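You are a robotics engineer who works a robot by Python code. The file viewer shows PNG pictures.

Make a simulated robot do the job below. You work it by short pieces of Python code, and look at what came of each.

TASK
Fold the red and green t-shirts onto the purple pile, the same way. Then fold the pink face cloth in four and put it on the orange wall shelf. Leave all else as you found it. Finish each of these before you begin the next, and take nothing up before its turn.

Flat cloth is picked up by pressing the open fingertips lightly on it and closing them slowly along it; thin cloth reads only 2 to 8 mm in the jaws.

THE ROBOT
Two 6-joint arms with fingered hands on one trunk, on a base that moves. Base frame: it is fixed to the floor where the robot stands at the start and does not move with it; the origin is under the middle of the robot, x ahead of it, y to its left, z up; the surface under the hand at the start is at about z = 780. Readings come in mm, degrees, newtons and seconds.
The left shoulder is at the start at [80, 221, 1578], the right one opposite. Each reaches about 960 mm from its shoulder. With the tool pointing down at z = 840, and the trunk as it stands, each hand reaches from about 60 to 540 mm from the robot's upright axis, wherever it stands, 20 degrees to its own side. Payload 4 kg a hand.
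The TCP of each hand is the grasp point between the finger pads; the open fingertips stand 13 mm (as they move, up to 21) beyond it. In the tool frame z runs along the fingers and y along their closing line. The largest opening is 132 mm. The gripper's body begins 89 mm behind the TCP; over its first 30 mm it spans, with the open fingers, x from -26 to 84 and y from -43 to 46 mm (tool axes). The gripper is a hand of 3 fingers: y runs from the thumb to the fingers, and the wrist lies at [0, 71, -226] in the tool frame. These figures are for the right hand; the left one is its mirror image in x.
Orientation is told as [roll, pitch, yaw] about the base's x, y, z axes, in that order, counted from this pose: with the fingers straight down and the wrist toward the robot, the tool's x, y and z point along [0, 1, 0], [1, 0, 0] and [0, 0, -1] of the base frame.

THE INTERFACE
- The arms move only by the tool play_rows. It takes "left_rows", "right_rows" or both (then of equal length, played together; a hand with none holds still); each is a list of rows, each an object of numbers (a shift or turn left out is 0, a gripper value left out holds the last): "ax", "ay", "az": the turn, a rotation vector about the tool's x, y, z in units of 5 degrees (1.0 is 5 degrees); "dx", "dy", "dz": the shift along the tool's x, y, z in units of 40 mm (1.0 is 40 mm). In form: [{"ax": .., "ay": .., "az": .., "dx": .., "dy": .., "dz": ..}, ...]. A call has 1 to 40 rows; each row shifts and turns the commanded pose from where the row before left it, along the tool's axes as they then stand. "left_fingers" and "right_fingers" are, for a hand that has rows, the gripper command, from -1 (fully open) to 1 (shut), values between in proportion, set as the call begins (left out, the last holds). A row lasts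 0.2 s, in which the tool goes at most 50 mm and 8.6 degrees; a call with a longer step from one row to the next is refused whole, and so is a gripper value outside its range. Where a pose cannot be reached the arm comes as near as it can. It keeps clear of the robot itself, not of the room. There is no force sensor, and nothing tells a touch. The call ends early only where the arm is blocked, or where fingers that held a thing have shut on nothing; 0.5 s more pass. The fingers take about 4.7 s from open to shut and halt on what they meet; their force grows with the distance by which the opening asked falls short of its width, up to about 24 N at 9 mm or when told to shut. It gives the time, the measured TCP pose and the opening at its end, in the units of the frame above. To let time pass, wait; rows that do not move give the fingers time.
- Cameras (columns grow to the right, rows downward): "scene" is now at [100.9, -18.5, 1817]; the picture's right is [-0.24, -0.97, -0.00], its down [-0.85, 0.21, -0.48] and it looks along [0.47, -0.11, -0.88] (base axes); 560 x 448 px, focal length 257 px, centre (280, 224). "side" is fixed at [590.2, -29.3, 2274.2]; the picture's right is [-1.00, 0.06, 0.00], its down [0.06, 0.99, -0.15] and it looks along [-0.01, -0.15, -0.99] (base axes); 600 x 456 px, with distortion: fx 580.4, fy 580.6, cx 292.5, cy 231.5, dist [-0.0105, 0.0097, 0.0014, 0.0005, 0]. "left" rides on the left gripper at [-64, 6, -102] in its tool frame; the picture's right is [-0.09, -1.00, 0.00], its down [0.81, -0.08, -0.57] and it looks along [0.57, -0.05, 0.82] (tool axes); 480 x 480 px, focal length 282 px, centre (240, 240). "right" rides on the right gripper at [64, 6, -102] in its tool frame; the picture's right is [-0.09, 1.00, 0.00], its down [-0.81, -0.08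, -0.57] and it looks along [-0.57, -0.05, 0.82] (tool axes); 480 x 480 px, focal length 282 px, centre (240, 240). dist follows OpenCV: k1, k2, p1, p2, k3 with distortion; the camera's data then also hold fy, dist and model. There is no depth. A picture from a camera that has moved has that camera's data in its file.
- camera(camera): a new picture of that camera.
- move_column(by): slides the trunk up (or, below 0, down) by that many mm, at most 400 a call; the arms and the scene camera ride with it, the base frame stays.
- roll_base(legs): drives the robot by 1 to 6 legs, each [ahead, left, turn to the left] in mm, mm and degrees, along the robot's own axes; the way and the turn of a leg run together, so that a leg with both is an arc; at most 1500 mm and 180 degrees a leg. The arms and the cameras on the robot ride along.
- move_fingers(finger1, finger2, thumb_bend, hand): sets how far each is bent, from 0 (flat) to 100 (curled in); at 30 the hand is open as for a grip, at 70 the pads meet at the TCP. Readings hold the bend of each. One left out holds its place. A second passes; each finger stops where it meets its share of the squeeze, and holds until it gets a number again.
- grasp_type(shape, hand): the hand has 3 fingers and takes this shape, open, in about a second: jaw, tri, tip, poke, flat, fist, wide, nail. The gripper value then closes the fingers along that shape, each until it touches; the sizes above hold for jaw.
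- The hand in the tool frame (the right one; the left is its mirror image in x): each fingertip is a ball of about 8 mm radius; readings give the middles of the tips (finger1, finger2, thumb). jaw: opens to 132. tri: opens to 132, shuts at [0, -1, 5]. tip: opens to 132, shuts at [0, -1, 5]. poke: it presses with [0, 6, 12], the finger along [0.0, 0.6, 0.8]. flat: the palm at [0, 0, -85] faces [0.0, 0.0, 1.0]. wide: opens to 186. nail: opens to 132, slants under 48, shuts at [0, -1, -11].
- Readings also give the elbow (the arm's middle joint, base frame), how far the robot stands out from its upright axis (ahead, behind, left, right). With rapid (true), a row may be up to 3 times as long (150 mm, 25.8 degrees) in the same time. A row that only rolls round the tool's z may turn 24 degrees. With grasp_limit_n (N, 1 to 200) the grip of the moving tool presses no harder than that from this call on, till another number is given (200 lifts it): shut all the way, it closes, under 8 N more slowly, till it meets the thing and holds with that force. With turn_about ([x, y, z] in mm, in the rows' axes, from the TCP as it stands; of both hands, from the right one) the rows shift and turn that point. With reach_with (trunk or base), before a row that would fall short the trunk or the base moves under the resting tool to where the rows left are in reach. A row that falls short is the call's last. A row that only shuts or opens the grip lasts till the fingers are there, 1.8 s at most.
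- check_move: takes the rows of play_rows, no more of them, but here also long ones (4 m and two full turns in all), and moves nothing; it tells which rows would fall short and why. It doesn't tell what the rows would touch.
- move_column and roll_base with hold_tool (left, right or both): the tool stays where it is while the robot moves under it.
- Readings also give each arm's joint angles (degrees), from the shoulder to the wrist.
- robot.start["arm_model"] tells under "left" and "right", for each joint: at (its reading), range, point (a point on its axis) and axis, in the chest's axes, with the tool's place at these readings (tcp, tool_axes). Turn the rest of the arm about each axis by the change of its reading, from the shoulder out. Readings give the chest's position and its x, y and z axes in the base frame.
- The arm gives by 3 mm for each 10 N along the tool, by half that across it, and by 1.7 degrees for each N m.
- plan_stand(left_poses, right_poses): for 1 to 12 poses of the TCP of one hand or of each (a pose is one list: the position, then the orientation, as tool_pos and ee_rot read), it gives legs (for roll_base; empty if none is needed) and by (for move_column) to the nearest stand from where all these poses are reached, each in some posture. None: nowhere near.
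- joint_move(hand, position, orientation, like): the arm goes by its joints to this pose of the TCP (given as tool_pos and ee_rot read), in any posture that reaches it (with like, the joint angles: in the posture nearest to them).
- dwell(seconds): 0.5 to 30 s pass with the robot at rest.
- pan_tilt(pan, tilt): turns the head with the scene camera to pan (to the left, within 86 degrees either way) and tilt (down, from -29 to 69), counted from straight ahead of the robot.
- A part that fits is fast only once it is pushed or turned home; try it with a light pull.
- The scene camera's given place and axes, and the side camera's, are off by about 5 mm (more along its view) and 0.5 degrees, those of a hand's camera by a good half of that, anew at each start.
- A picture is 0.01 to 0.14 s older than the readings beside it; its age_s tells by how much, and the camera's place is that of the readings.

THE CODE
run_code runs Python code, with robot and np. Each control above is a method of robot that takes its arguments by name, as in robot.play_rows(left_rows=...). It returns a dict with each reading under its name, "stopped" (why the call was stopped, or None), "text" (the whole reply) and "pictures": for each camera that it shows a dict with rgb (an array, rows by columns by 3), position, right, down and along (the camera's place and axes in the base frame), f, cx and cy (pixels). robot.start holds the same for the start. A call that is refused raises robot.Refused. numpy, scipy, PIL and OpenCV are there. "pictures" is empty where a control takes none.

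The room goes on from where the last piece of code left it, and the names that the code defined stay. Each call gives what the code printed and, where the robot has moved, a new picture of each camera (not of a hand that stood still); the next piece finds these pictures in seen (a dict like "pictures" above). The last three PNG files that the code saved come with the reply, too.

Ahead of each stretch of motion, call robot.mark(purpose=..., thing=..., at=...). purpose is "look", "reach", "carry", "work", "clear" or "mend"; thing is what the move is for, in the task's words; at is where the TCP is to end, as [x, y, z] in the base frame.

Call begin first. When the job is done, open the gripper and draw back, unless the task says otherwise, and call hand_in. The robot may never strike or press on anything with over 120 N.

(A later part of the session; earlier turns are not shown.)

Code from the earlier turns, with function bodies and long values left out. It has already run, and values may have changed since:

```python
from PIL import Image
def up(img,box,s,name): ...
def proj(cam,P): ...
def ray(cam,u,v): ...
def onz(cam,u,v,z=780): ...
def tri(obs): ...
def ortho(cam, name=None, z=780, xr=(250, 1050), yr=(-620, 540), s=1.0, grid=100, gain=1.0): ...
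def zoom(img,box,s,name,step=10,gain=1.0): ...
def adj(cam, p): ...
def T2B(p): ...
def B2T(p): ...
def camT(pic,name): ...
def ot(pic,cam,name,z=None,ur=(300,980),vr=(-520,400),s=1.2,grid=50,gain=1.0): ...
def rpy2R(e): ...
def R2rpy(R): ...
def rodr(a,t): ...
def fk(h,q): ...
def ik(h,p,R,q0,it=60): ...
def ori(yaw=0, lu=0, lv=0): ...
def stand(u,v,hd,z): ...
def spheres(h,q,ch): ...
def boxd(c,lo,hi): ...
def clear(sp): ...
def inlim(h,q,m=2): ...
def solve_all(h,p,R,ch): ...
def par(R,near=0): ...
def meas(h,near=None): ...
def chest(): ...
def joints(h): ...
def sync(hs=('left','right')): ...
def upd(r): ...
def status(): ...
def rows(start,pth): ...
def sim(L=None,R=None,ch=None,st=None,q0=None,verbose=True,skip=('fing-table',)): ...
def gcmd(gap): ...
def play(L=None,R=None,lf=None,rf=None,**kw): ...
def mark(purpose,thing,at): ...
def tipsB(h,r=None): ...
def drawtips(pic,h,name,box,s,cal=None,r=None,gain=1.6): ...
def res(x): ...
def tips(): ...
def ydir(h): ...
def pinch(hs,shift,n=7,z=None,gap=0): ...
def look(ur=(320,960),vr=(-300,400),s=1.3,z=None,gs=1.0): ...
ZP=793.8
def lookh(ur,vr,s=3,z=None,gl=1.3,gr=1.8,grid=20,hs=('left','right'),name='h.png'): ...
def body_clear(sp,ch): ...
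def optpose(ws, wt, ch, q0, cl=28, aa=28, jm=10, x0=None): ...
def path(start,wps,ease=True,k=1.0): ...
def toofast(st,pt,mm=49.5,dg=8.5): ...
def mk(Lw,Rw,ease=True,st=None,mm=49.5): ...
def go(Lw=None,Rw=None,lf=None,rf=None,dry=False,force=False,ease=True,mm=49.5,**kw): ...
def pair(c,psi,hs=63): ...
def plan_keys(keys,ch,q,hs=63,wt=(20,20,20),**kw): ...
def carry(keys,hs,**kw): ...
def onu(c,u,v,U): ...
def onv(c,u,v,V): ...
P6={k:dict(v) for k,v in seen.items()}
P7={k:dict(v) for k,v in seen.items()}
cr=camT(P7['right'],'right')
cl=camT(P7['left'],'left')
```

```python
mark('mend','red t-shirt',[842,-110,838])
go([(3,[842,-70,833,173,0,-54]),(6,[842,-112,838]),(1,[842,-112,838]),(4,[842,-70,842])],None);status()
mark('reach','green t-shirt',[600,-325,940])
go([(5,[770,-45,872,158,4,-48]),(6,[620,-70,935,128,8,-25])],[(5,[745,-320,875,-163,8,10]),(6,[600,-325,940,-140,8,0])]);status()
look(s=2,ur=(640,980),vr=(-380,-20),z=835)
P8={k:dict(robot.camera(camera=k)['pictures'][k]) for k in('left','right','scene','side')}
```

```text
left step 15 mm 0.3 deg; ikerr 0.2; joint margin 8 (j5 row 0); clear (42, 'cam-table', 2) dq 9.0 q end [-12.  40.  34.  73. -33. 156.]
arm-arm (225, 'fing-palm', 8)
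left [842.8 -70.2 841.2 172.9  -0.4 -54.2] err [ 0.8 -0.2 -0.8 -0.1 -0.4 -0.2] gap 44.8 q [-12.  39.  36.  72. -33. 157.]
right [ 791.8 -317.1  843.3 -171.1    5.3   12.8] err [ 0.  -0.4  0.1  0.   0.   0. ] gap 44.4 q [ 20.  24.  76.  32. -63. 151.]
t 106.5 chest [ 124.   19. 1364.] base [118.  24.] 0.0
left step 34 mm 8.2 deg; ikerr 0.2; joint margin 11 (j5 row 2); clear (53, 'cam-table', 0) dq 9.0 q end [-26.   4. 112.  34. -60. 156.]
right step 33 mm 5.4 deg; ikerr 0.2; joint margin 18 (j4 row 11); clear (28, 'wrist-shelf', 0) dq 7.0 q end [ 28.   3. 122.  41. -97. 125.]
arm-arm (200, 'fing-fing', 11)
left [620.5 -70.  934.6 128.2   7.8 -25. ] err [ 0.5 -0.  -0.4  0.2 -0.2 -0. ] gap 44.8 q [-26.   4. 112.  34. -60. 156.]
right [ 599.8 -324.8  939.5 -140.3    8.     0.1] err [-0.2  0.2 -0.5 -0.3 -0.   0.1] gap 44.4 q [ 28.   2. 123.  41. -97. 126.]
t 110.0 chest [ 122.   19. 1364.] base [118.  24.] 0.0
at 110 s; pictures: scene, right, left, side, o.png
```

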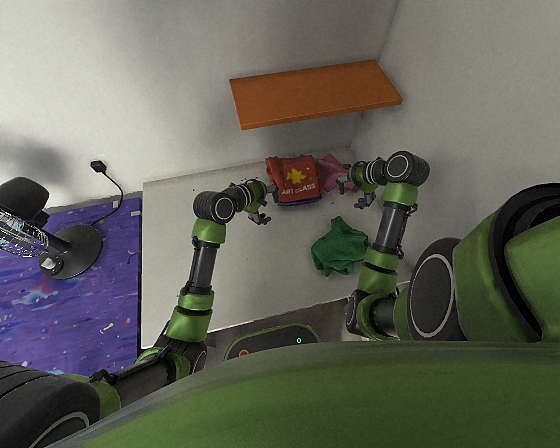

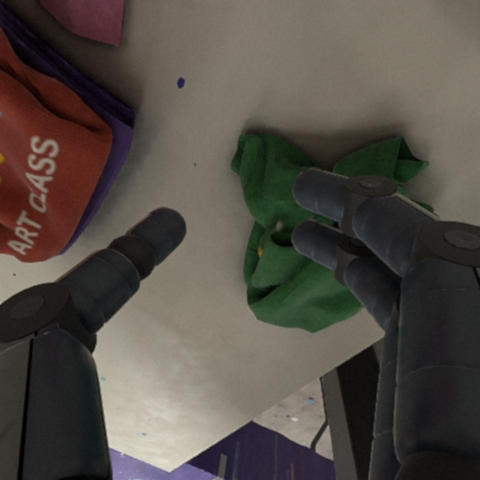

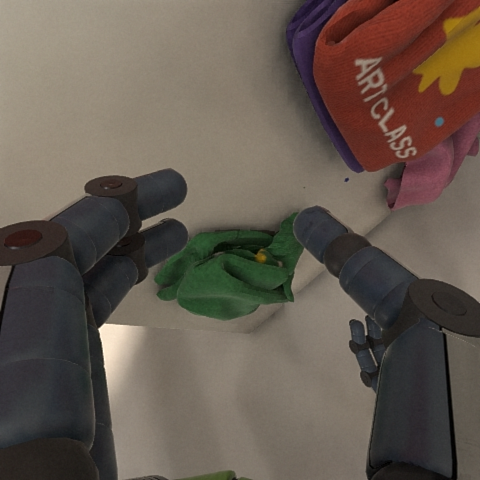

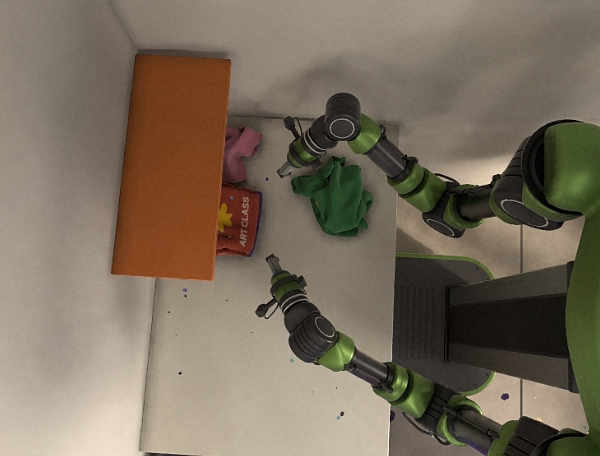

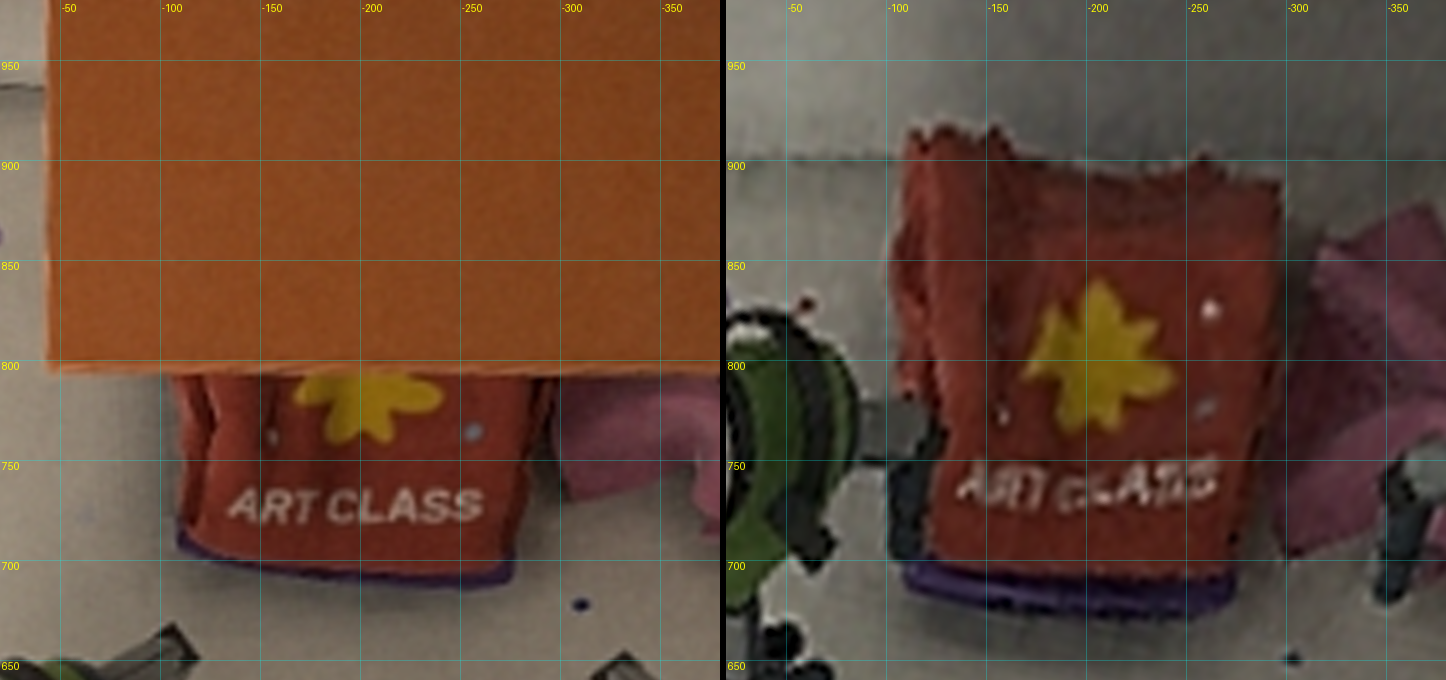

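```python
def enh(img,box,s,name,gain=2.2,rot=0,gam=0.8):
    x0,y0,x1,y1=box;a=(np.clip(img[y0:y1,x0:x1].astype(float)*gain/255,0,1)**gam*255).astype('u1')
    Image.fromarray(np.rot90(a,rot)).resize(((x1-x0)*s,(y1-y0)*s) if rot%2==0 else((y1-y0)*s,(x1-x0)*s),Image.LANCZOS).save(name)
def avg(cam,n=6):
    ps=[robot.camera(camera=cam)['pictures'][cam] for _ in range(n)];p=dict(ps[0]);p['rgb']=np.mean([q['rgb'] for q in ps],0).round().astype('u1');return p
enh(avg('right')['rgb'],(220,115,450,345),4,'a.png',2.6)
enh(avg('left')['rgb'],(145,200,320,330),6,'b.png',2.4,rot=2)
ot(avg('side'),'side','c.png',805,(380,650),(-430,-150),3.5,50,gain=2.0)
```

```text
at 110 s; pictures: a.png, b.png, c.png
```

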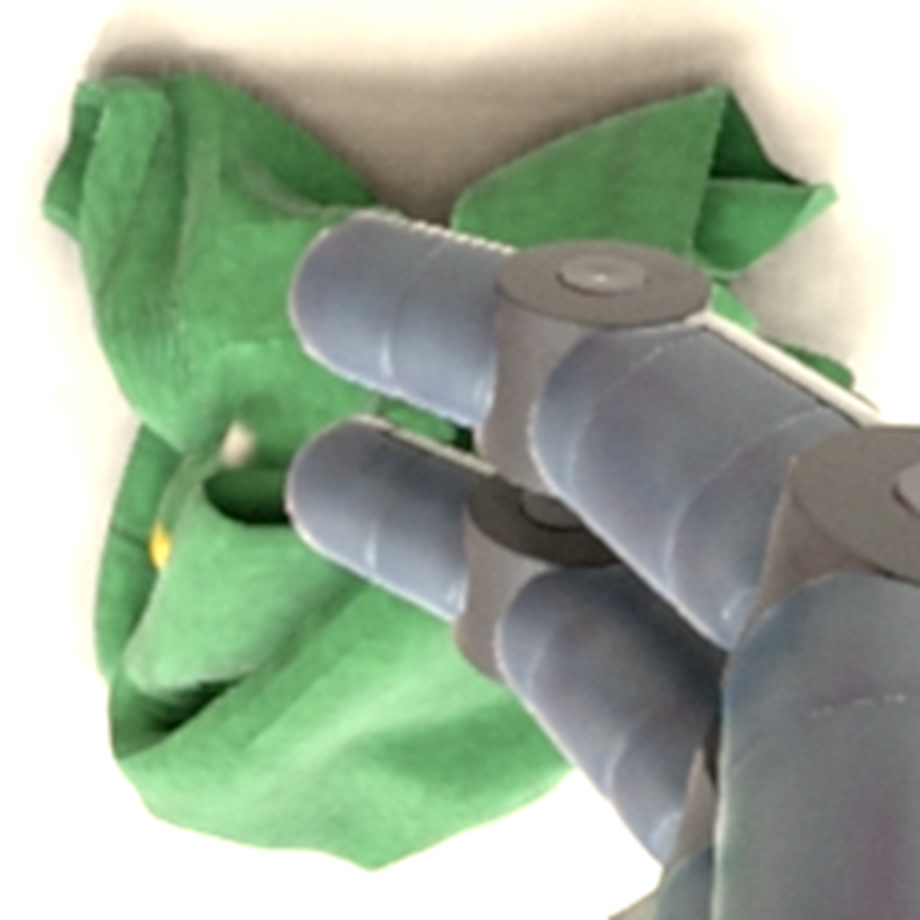

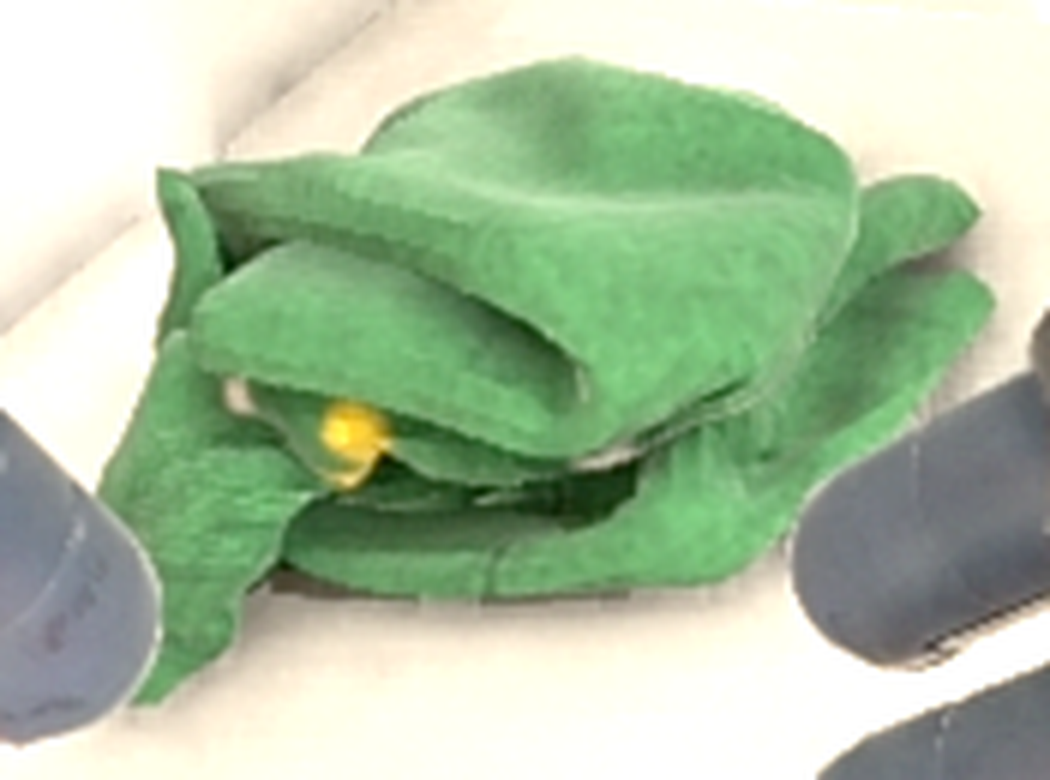

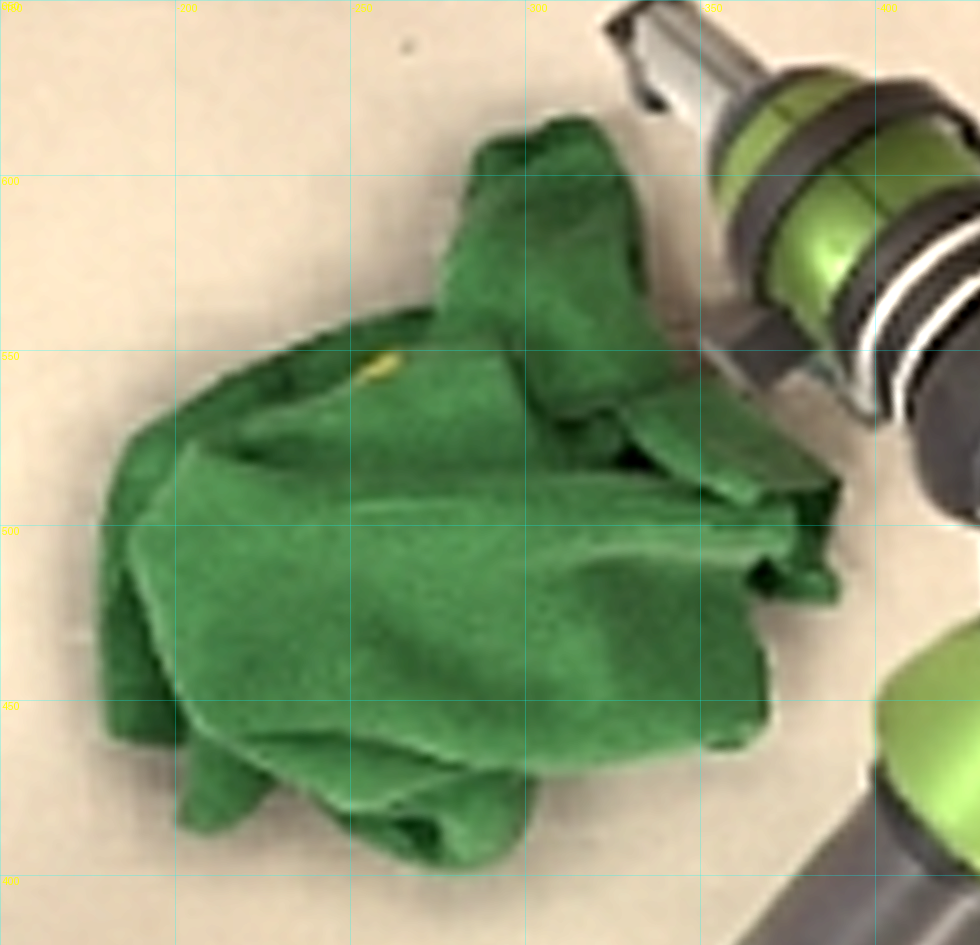

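```python
Lw=[(10,[452,-178,885,100,0,-5])];Rw=[(10,[535,-368,885,-142,3,-6])]
mark('reach','green t-shirt',[450,-182,795])
go(Lw,Rw,lf=gcmd(34),rf=gcmd(40));status()
P9={k:avg(k,4) for k in('left','right')}
enh(P9['right']['rgb'],(0,0,480,480),2,'a.png',2.4)
enh(P9['left']['rgb'],(0,0,480,480),2,'b.png',2.0)
```

```text
left step 30 mm 5.2 deg; ikerr 0.0; joint margin 16 (j5 row 9); clear (127, 'cam-shelf', 0) dq 4.0 q end [-54.   7. 108.  20. -74. 156.]
right step 14 mm 1.2 deg; ikerr 0.2; joint margin 18 (j4 row 3); clear (41, 'wrist-rwall', 9) dq 1.0 q end [ 35.  -5. 122.  35. -97. 115.]
arm-arm (88, 'palm-fore', 9)
left [ 451.8 -178.4  884.9  100.1    0.3   -5. ] err [-0.2 -0.4 -0.1  0.1  0.3 -0. ] gap 34.0 q [-54.   6. 108.  19. -74. 156.]
right [ 535.1 -367.9  884.5 -141.8    3.1   -5.9] err [ 0.1  0.1 -0.5  0.2  0.1  0.1] gap 39.6 q [ 35.  -5. 123.  35. -97. 115.]
t 112.3 chest [ 121.   18. 1364.] base [118.  24.] 0.0
at 112 s; pictures: scene, right, left, side, a.png, b.png
```

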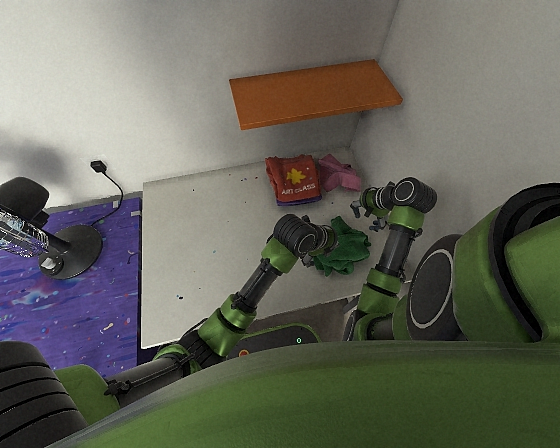

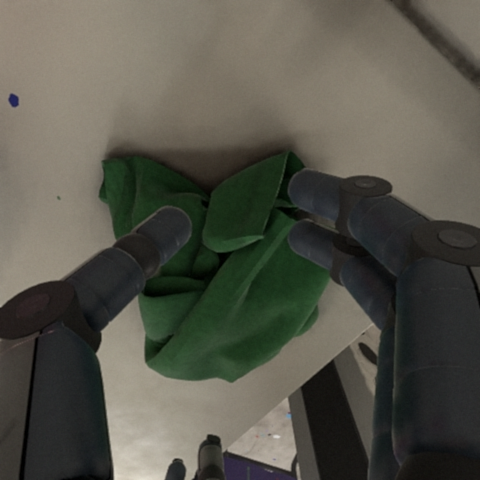

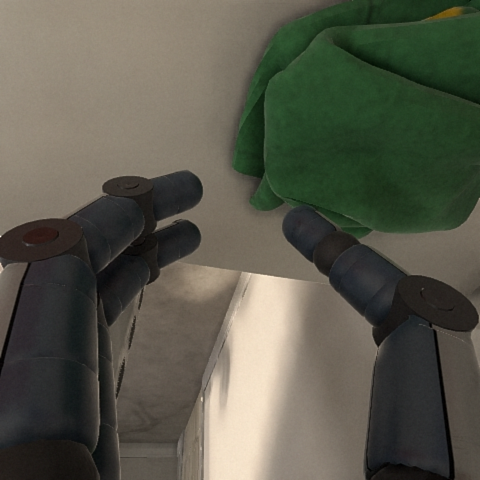

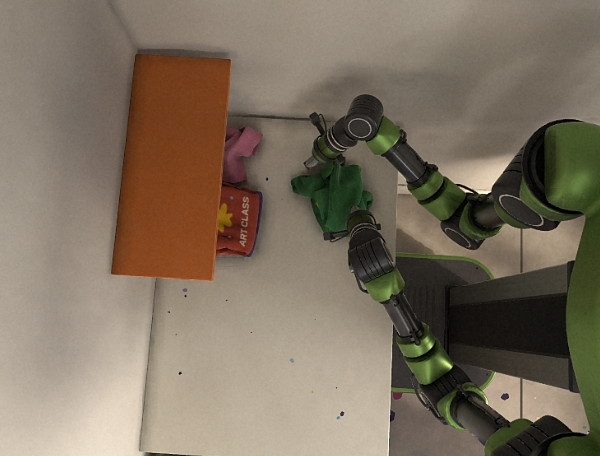

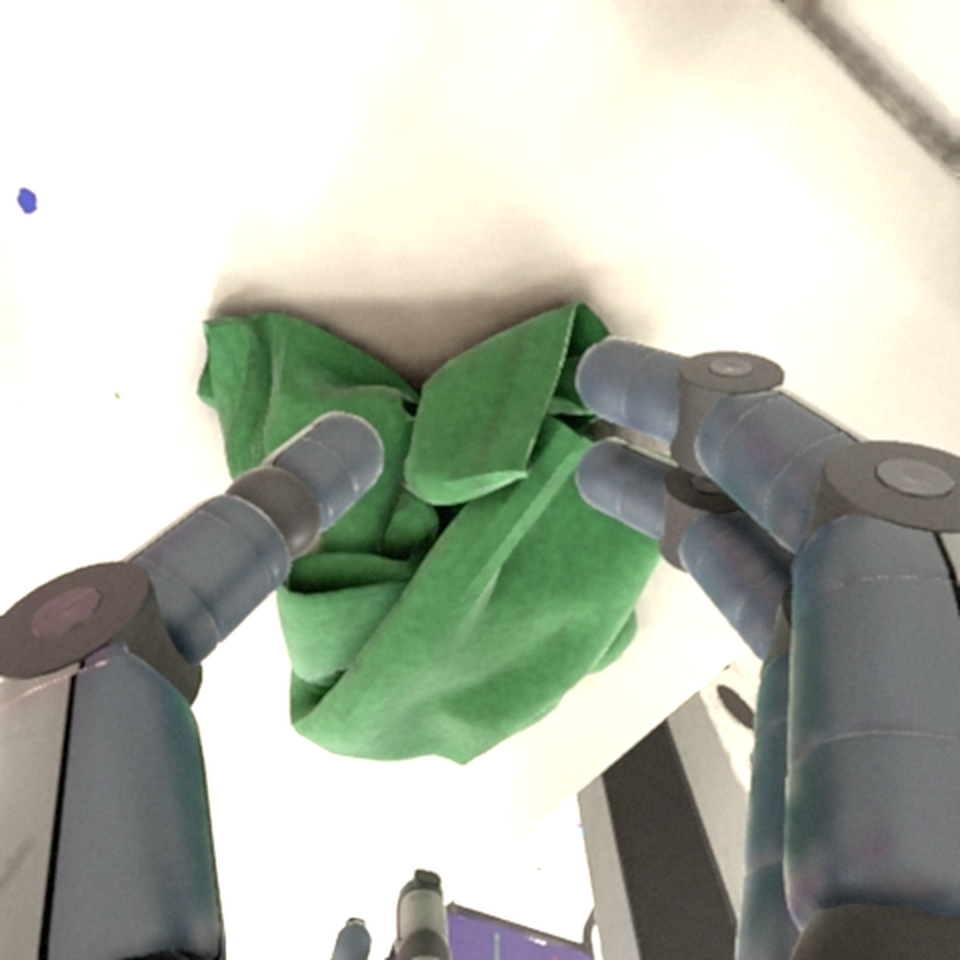

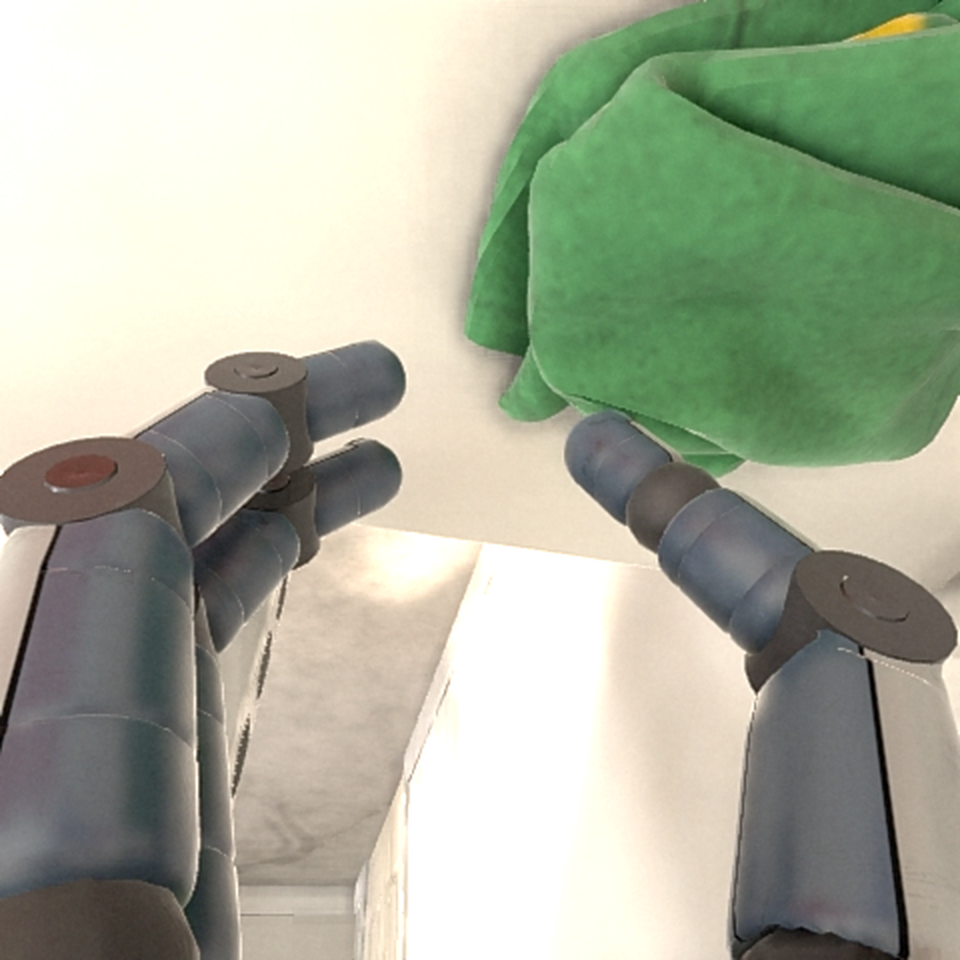

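```python
cr=camT(P9['right'],'right');cl=camT(P9['left'],'left');sd=camT(P8['side'],'side');cr8=camT(P8['right'],'right');cl8=camT(P8['left'],'left')
def so(u,v,z=805): return (sd,*proj(sd,[u,v,z])[0])
print('A',tri([(cr,289,151.5),(cr8,401.3,137),so(513,-389)]))
print('B',tri([(cr,262.5,236.5),so(507,-366)]))
print('C',tri([(cr,206,243),so(535,-324)]))
print('D',tri([(cr,211,193),(cr8,334,166),so(544,-352)]))
print('Lcorner',tri([(cl,233,168),so(440,-181)]),'Lend',tri([(cl,261,177),so(437,-203)]),'heap edge',tri([(cl,268,183),so(445,-206)]))
print('top',tri([(cl,327,28),so(522,-205)]))
```

```text
A (array([ 511. , -396.4,  786.7]), [array([ 0., -0.]), array([-3.1,  1.1]), array([ 0.4, -0.7])])
B (array([ 509.7, -354.3,  846.7]), [array([0.7, 0.1]), array([-0.1,  0.1])])
C (array([ 533.4, -319.9,  823.4]), [array([-3.2, -1.2]), array([ 0.9, -0.1])])
D (array([ 544.6, -350.4,  812.9]), [array([ 1.2, -1.2]), array([-1.2,  1.6]), array([-0.1, -0.2])])
Lcorner (array([ 437.9, -184.7,  784.6]), [array([-0.8, -0.2]), array([ 0. , -0.2])]) Lend (array([ 435. , -207.5,  782.9]), [array([-1.1,  0.1]), array([-0.1, -0.3])]) heap edge (array([ 446.5, -203.7,  819.5]), [array([-0.3,  0. ]), array([-0. , -0.1])])
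top (array([ 525.1, -196.2,  852.2]), [array([1.1, 3.7]), array([-0.4,  0.3])])
at 112 s; pictures: none, as the robot has not moved
```

```python
Lw=[(5,[449,-181,825,102,0,0]),(4,[449,-181,ZP+.5])]
Rw=[(5,[500,-386,835,-168,0,-4]),(4,[498,-385,ZP+1.5])]
go(Lw,Rw,lf=gcmd(30),rf=gcmd(44));status()
```

```text
left step 16 mm 1.6 deg; ikerr 0.1; joint margin 15 (j5 row 3); clear (73, 'palm-table', 8) dq 3.0 q end [-56.   7.  93.  16. -63. 156.]
right step 17 mm 7.7 deg; ikerr 0.2; joint margin 20 (j4 row 0); clear (31, 'cam-rwall', 4) dq 5.0 q end [ 39. -13. 114.  28. -74. 127.]
arm-arm (90, 'palm-fore', 0)
left [ 449.1 -182.5  798.8  102.1    0.2   -0.6] err [ 0.1 -1.5  4.5  0.1  0.2 -0.6] gap 28.5 q [-56.   6.  95.  15. -63. 156.]
right [ 498.2 -384.7  795.3 -168.    -0.1   -4. ] err [ 0.2  0.3 -0.   0.  -0.1 -0. ] gap 42.9 q [ 39. -13. 115.  28. -74. 127.]
t 115.4 chest [ 120.   20. 1364.] base [118.  24.] 0.0
at 115 s; pictures: scene, right, left, side
```

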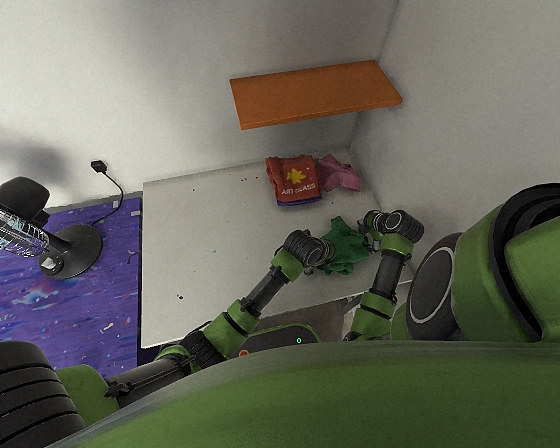

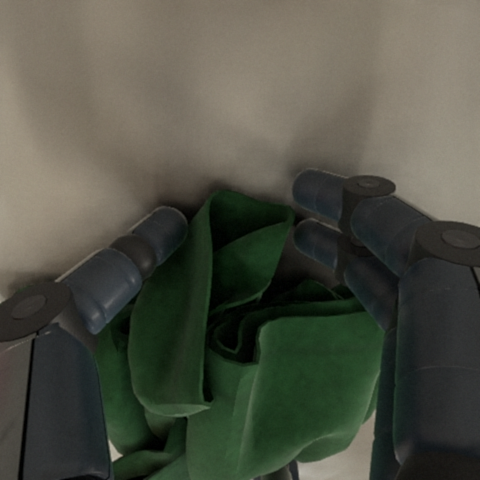

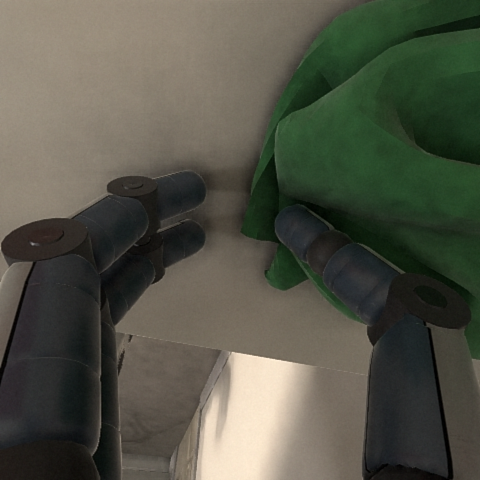

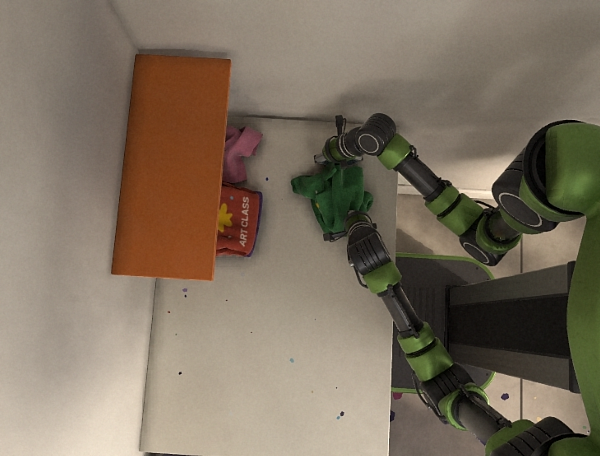

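```python
pinch(['left','right'],{'left':-3,'right':0},n=8,z={'left':796.5,'right':795});status();tips()
mark('work','green t-shirt',[450,-120,880])
go([(6,[445,-135,870,102,0,-5])],[(6,[497,-380,870,-168,0,-4])]);status()
```

```text
left step 2 mm 0.0 deg; ikerr 0.1; joint margin 16 (j5 row 5); clear (76, 'palm-table', 0) dq 0.0 q end [-56.   7.  93.  16. -63. 156.]
right step 0 mm 0.0 deg; ikerr 0.0; joint margin 33 (j2 row 0); clear (32, 'cam-rwall', 0) dq 0.0 q end [ 39. -13. 114.  28. -74. 127.]
arm-arm (100, 'wrist-fore', 2)
left [ 449.3 -183.7  796.6  102.1   -0.     0.1] err [-0.3  0.2  0.1  0.1 -0.   0.1] gap 0.0 q [-57.   7.  94.  15. -64. 156.]
right [ 498.  -385.3  795.7 -168.    -0.1   -3.9] err [-0.  -0.3  0.7  0.  -0.1  0.1] gap 0.0 q [ 39. -13. 115.  28. -74. 127.]
t 118.0 chest [ 120.   19. 1364.] base [118.  24.] 0.0
left [[-11.7, -1.2, 5.3], [11.9, -0.8, 5.0], [0.4, -0.8, 2.0]] [73.0, 73.0, 70.0]
right [[11.7, -1.0, 5.9], [-11.4, 6.8, 6.2], [0.5, -4.0, 3.8]] [73.0, 70.0, 70.0]
left step 21 mm 1.2 deg; ikerr 0.1; joint margin 16 (j5 row 0); clear (81, 'palm-table', 0) dq 5.0 q end [-51.   1. 112.  20. -73. 154.]
right step 18 mm 0.0 deg; ikerr 0.1; joint margin 22 (j2 row 5); clear (33, 'cam-rwall', 0) dq 3.0 q end [ 38. -11. 125.  27. -85. 133.]
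arm-arm (103, 'wrist-fore', 0)
left [ 445.2 -135.   869.4  102.2   -0.1   -4.8] err [ 0.2  0.  -0.6  0.2 -0.1  0.2] gap 0.0 q [-51.   0. 113.  20. -73. 155.]
right [ 497.5 -380.3  868.7 -168.    -0.1   -4. ] err [ 0.5 -0.3 -1.3  0.  -0.1 -0. ] gap 0.0 q [ 38. -12. 126.  27. -85. 133.]
t 119.7 chest [ 121.   19. 1364.] base [118.  24.] 0.0
at 120 s; pictures: scene, right, left, side
```

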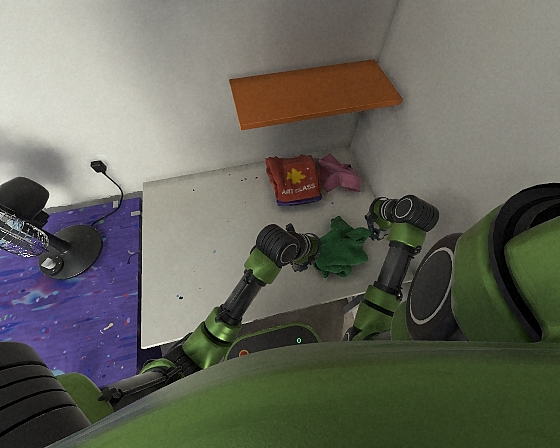

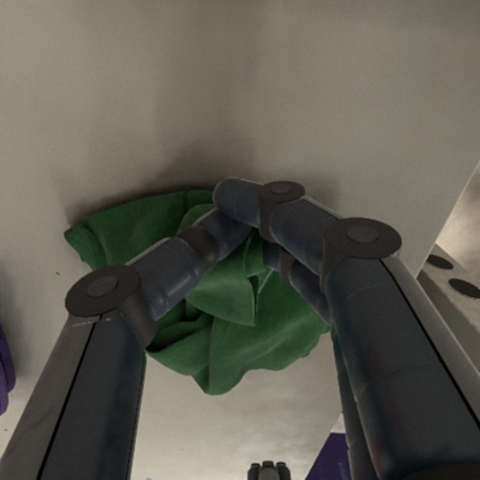

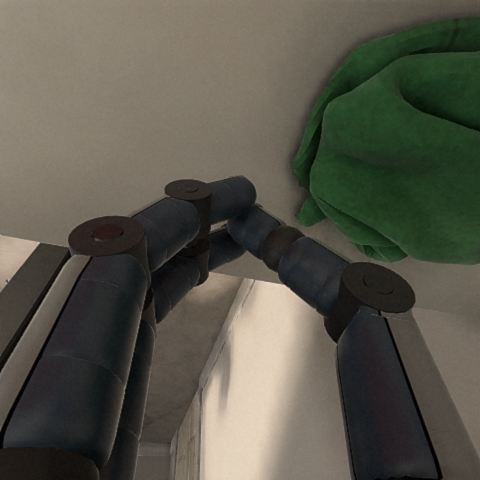

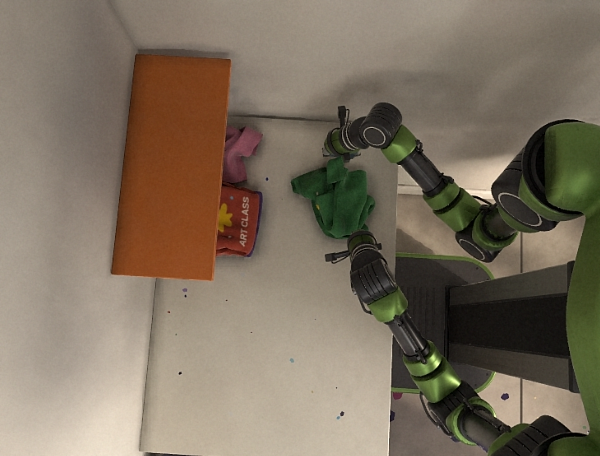

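```python
P10={k:avg(k,4) for k in('left','side')}
enh(P10['left']['rgb'],(260,0,480,280),4,'a.png',2.2)
ot(P10['left'],'left','b.png',788,(380,600),(-300,-140),4,20,gain=2.2)
```

```text
at 120 s; pictures: a.png, b.png
```

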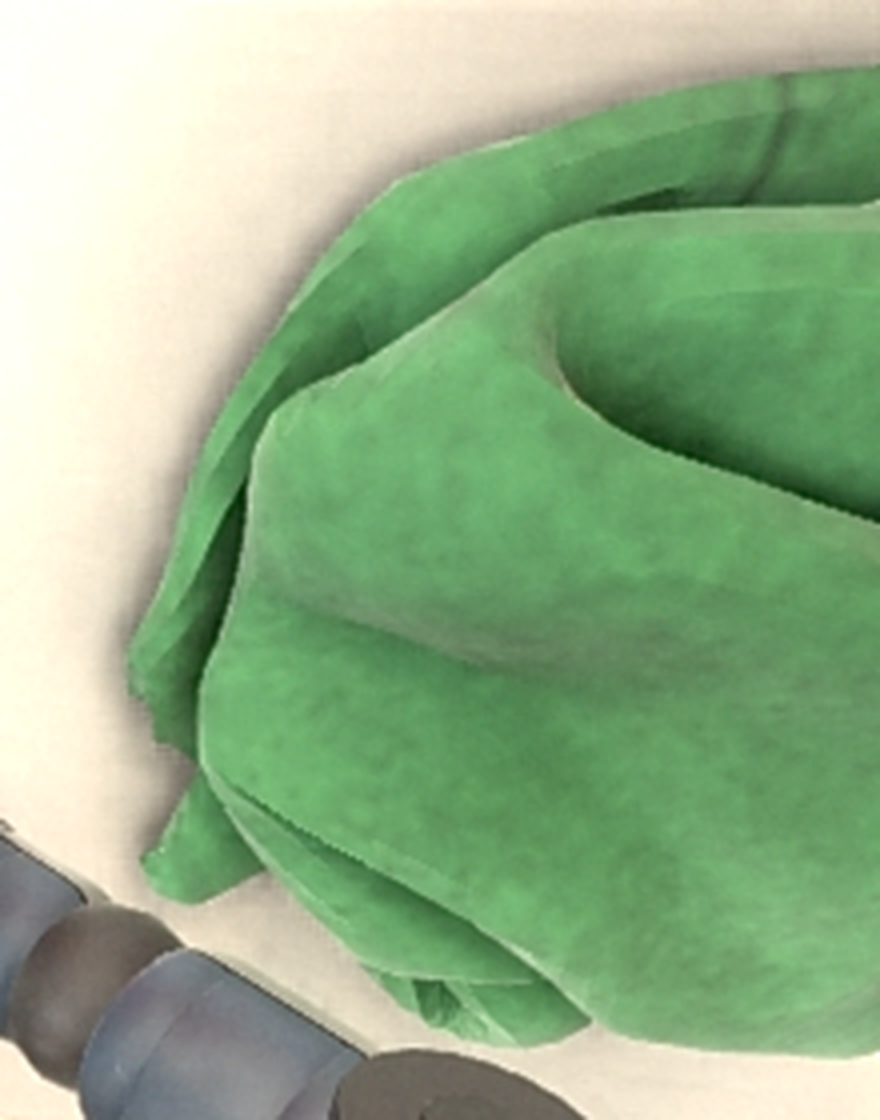

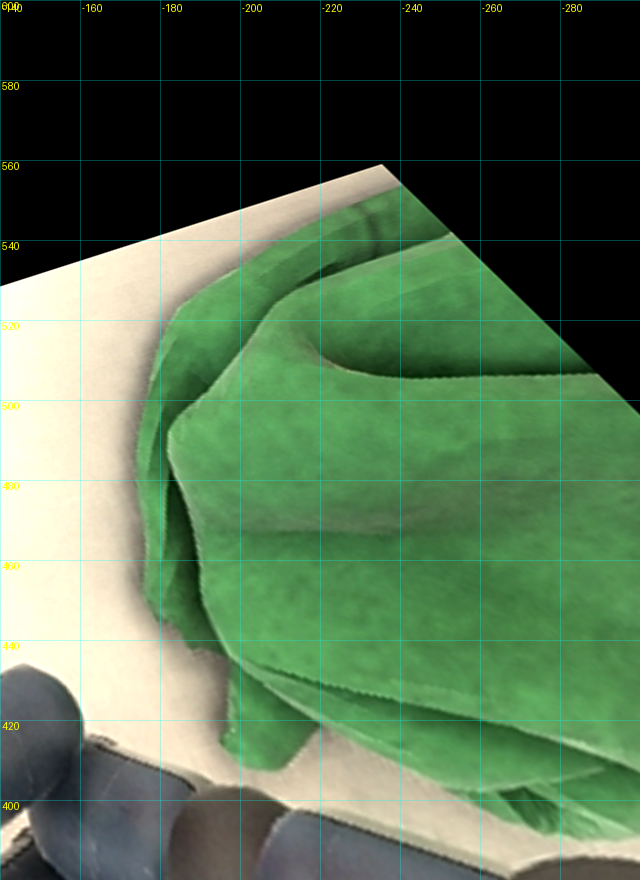

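```python
Rw=[(7,[515,-330,1020,-140,22,0]),(7,[545,-200,1200,-110,50,10]),(7,[580,-40,1350,-85,72,22])]
Lw=[(7,[460,0,890,105,5,-10]),(14,[500,190,900,110,10,-25])]
go(Lw,Rw,lf=gcmd(40),rf=1.0,dry=True)
```

```text
left step 26 mm 1.6 deg; ikerr 0.2; joint margin 15 (j2 row 10); clear (150, 'palm-table', 0) dq 6.0 q end [ 23. -17. 126.  69. -99. 106.]
right step 42 mm 6.7 deg; ikerr 0.1; joint margin -17 (j2 row 16); clear (39, 'cam-rwall', 0) dq 8.0 q end [  -9.   27.  161.   48. -100.  115.]
arm-arm (132, 'palm-fore', 0)
at 120 s; pictures: none, as the robot has not moved
```

```python
Rw=[(7,[525,-320,1010,-140,20,0]),(7,[575,-160,1190,-112,42,12]),(7,[650,40,1350,-85,62,30])]
Lw=[(7,[460,20,890,105,5,-10]),(14,[500,250,900,110,15,-30])]
if go(Lw,Rw,dry=True): mark('work','green t-shirt',[650,40,1350]);go(Lw,Rw,lf=gcmd(40),rf=1.0);status()
```

```text
left step 29 mm 2.1 deg; ikerr 0.1; joint margin 6 (j4 row 21); clear (149, 'palm-table', 0) dq 7.0 q end [  38.  -14.  120.   78. -109.   98.]
right step 48 mm 6.3 deg; ikerr 0.1; joint margin -9 (j2 row 14); clear (39, 'cam-rwall', 0) dq 7.0 q end [-17.  33. 143.  46. -91. 116.]
arm-arm (132, 'palm-fore', 0)
at 120 s; pictures: none, as the robot has not moved
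```

```python
mark('work','green t-shirt',[630,40,1350])
go([(10,[510,130,900,105,5,-15])],[(10,[535,-290,1000,-135,15,0])],lf=gcmd(40),rf=1.0)
r=upd(robot.move_column(by=200,hold_tool='left'));sync();status()
Rw=[(6,[585,-130,1285,-110,35,12]),(6,[640,30,1350,-88,52,25])];Lw=[(12,[510,230,900,110,15,-30])]
if go(Lw,Rw,dry=True):go(Lw,Rw);status()
```

```text
left step 41 mm 1.7 deg; ikerr 0.1; joint margin 18 (j5 row 0); clear (149, 'palm-table', 0) dq 9.0 q end [  3. -14. 128.  54. -94. 116.]
right step 24 mm 5.3 deg; ikerr 0.0; joint margin 6 (j2 row 9); clear (40, 'cam-rwall', 0) dq 3.0 q end [  31.   -5.  141.   48. -103.  125.]
arm-arm (134, 'palm-fore', 0)
left [510.1 130.  899.3 105.1   5.1 -15. ] err [0. 0. 0. 0. 0. 0.] gap 39.2 q [  3. -15.  95.  57. -74.  88.]
right [ 534.9 -289.6 1198.  -135.1   14.9   -0.2] err [0. 0. 0. 0. 0. 0.] gap 0.0 q [  31.   -6.  141.   47. -103.  125.]
t 126.8 chest [ 121.   20. 1564.] base [118.  24.] 0.0
left step 12 mm 2.3 deg; ikerr 0.1; joint margin 20 (j4 row 11); clear (162, 'palm-table', 11) dq 4.0 q end [ 33. -10.  83.  71. -95.  66.]
right step 41 mm 7.3 deg; ikerr 0.1; joint margin -0 (j2 row 5); clear (95, 'wrist-rwall', 0) dq 6.0 q end [-16.   4. 140.  47. -76. 102.]
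arm-arm (293, 'upper-upper', 11)
at 127 s; pictures: scene, right, left, side
```

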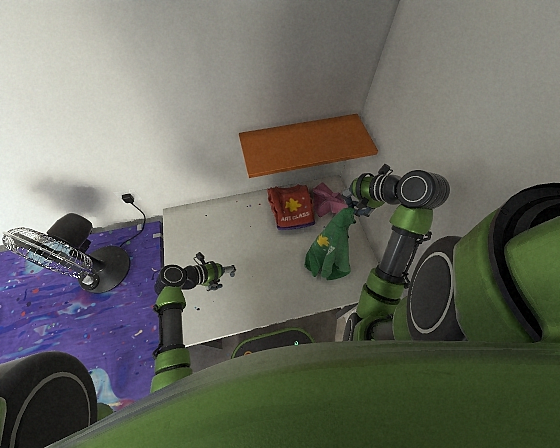

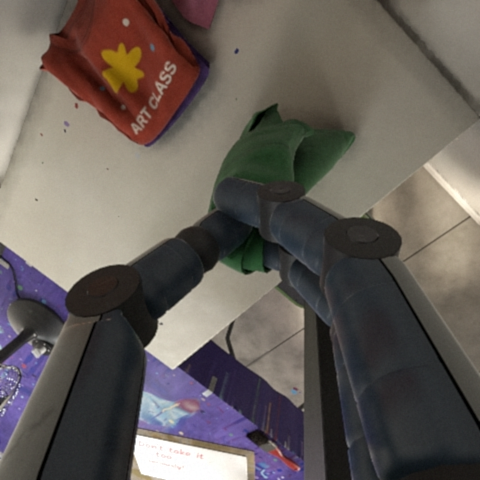

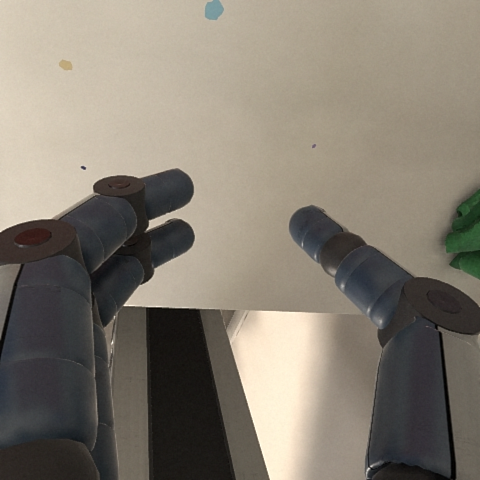

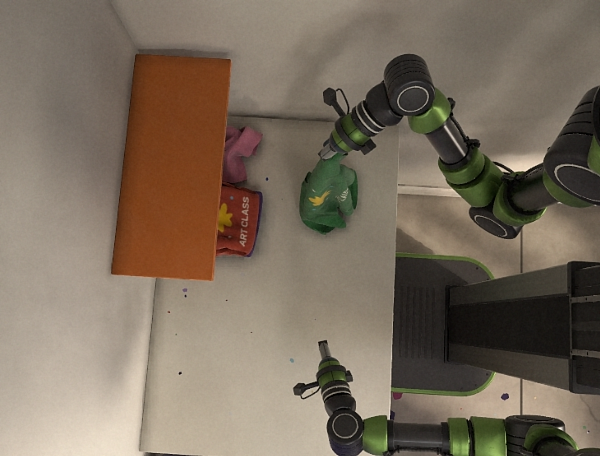

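```python
Rw=[(6,[600,-170,1290,-112,33,10]),(7,[645,20,1365,-88,52,25])];Lw=[(13,[540,260,915,110,15,-45])]
if go(Lw,Rw,dry=True):go(Lw,Rw);status()
robot.dwell(seconds=0.5)
P11={k:avg(k,4) for k in('left','scene','side','right')}
enh(P11['scene']['rgb'],(180,110,330,290),6,'a.png',1.6)
enh(P11['left']['rgb'],(0,0,480,480),2,'b.png',1.6,rot=1)
```

```text
left step 15 mm 3.7 deg; ikerr 0.0; joint margin 8 (j4 row 12); clear (162, 'palm-table', 11) dq 5.0 q end [  39.    3.   63.   79. -107.   65.]
right step 40 mm 6.6 deg; ikerr 0.1; joint margin 2 (j2 row 6); clear (93, 'wrist-rwall', 0) dq 6.0 q end [-14.   6. 140.  49. -79. 103.]
arm-arm (318, 'upper-upper', 0)
left step 15 mm 3.7 deg; ikerr 0.0; joint margin 8 (j4 row 12); clear (162, 'palm-table', 11) dq 5.0 q end [  39.    3.   63.   79. -107.   65.]
right step 40 mm 6.6 deg; ikerr 0.1; joint margin 2 (j2 row 6); clear (93, 'wrist-rwall', 0) dq 6.0 q end [-14.   6. 140.  49. -79. 103.]
arm-arm (318, 'upper-upper', 0)
left [539.7 260.5 915.1 109.9  15.  -45.1] err [-0.3  0.5  0.1 -0.1  0.  -0.1] gap 39.2 q [  39.    2.   64.   79. -107.   65.]
right [ 643.5   19.2 1367.2  -87.9   52.2   25.3] err [-1.5 -0.8  2.2  0.1  0.2  0.3] gap 0.0 q [-14.   6. 142.  49. -79. 104.]
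t 132.1 chest [ 122.   21. 1564.] base [118.  24.] 0.0
at 133 s; pictures: scene, right, left, side, a.png, b.png
```

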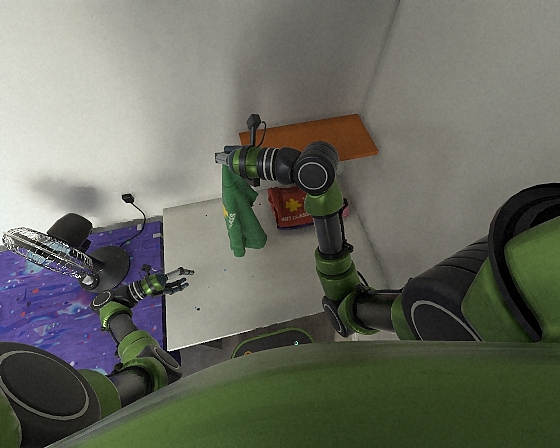

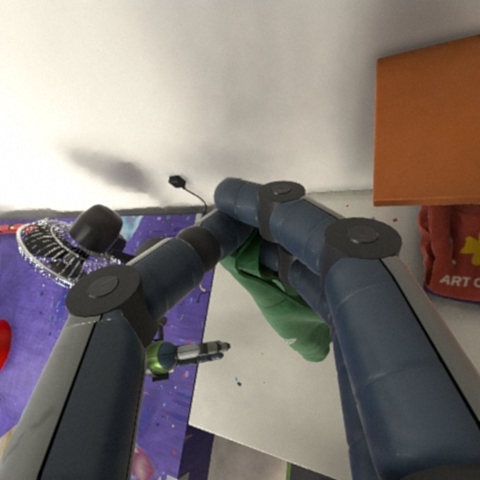

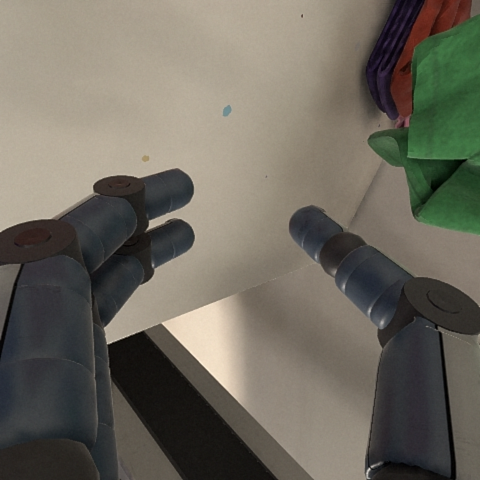

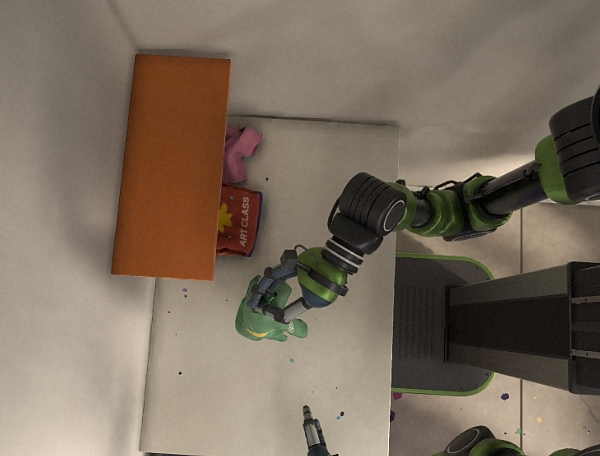

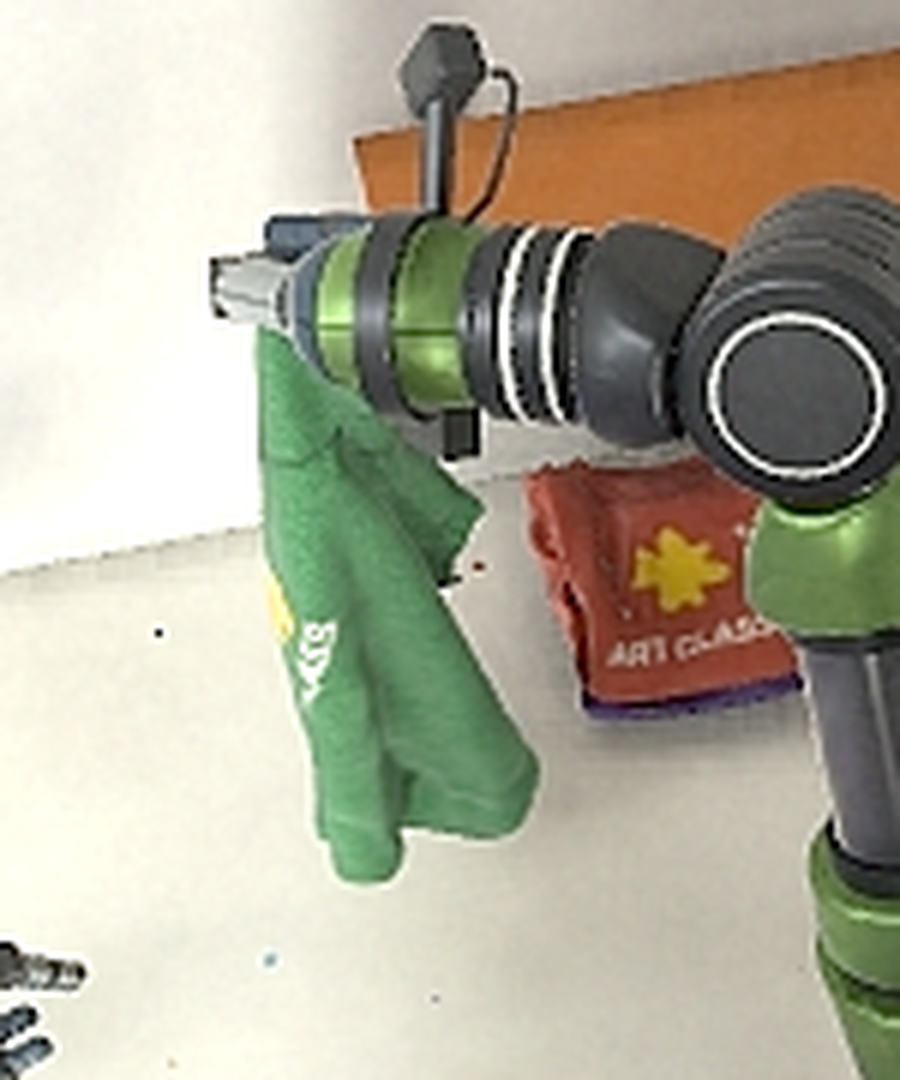

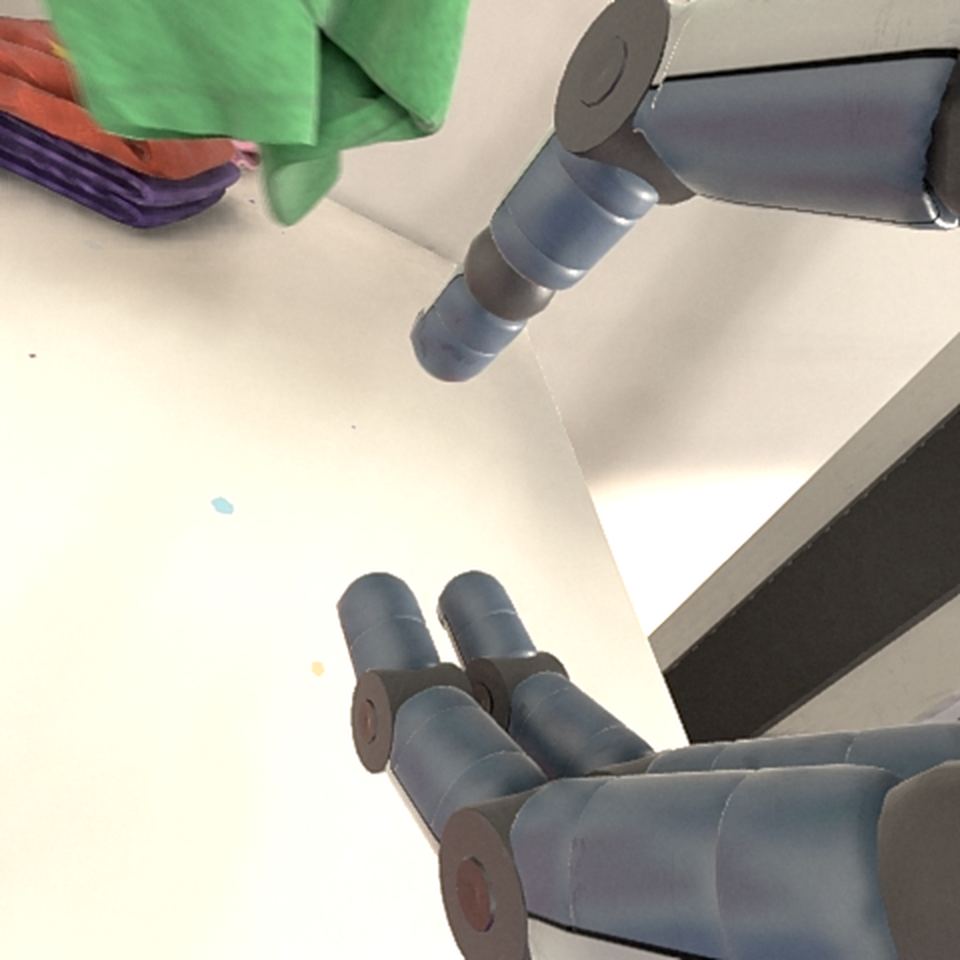

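```python
robot.dwell(seconds=2)
P11={k:avg(k,3) for k in('left','scene','side','right')}
zoom(P11['scene']['rgb'],(205,150,285,270),9,'a.png',gain=1.7)
zoom(P11['left']['rgb'],(340,0,480,250),4,'b.png',gain=1.7,step=20)
zoom(P11['side']['rgb'],(220,260,320,355),9,'c.png',gain=1.6)
```

```text
at 138 s; pictures: scene, side, a.png, b.png, c.png
```

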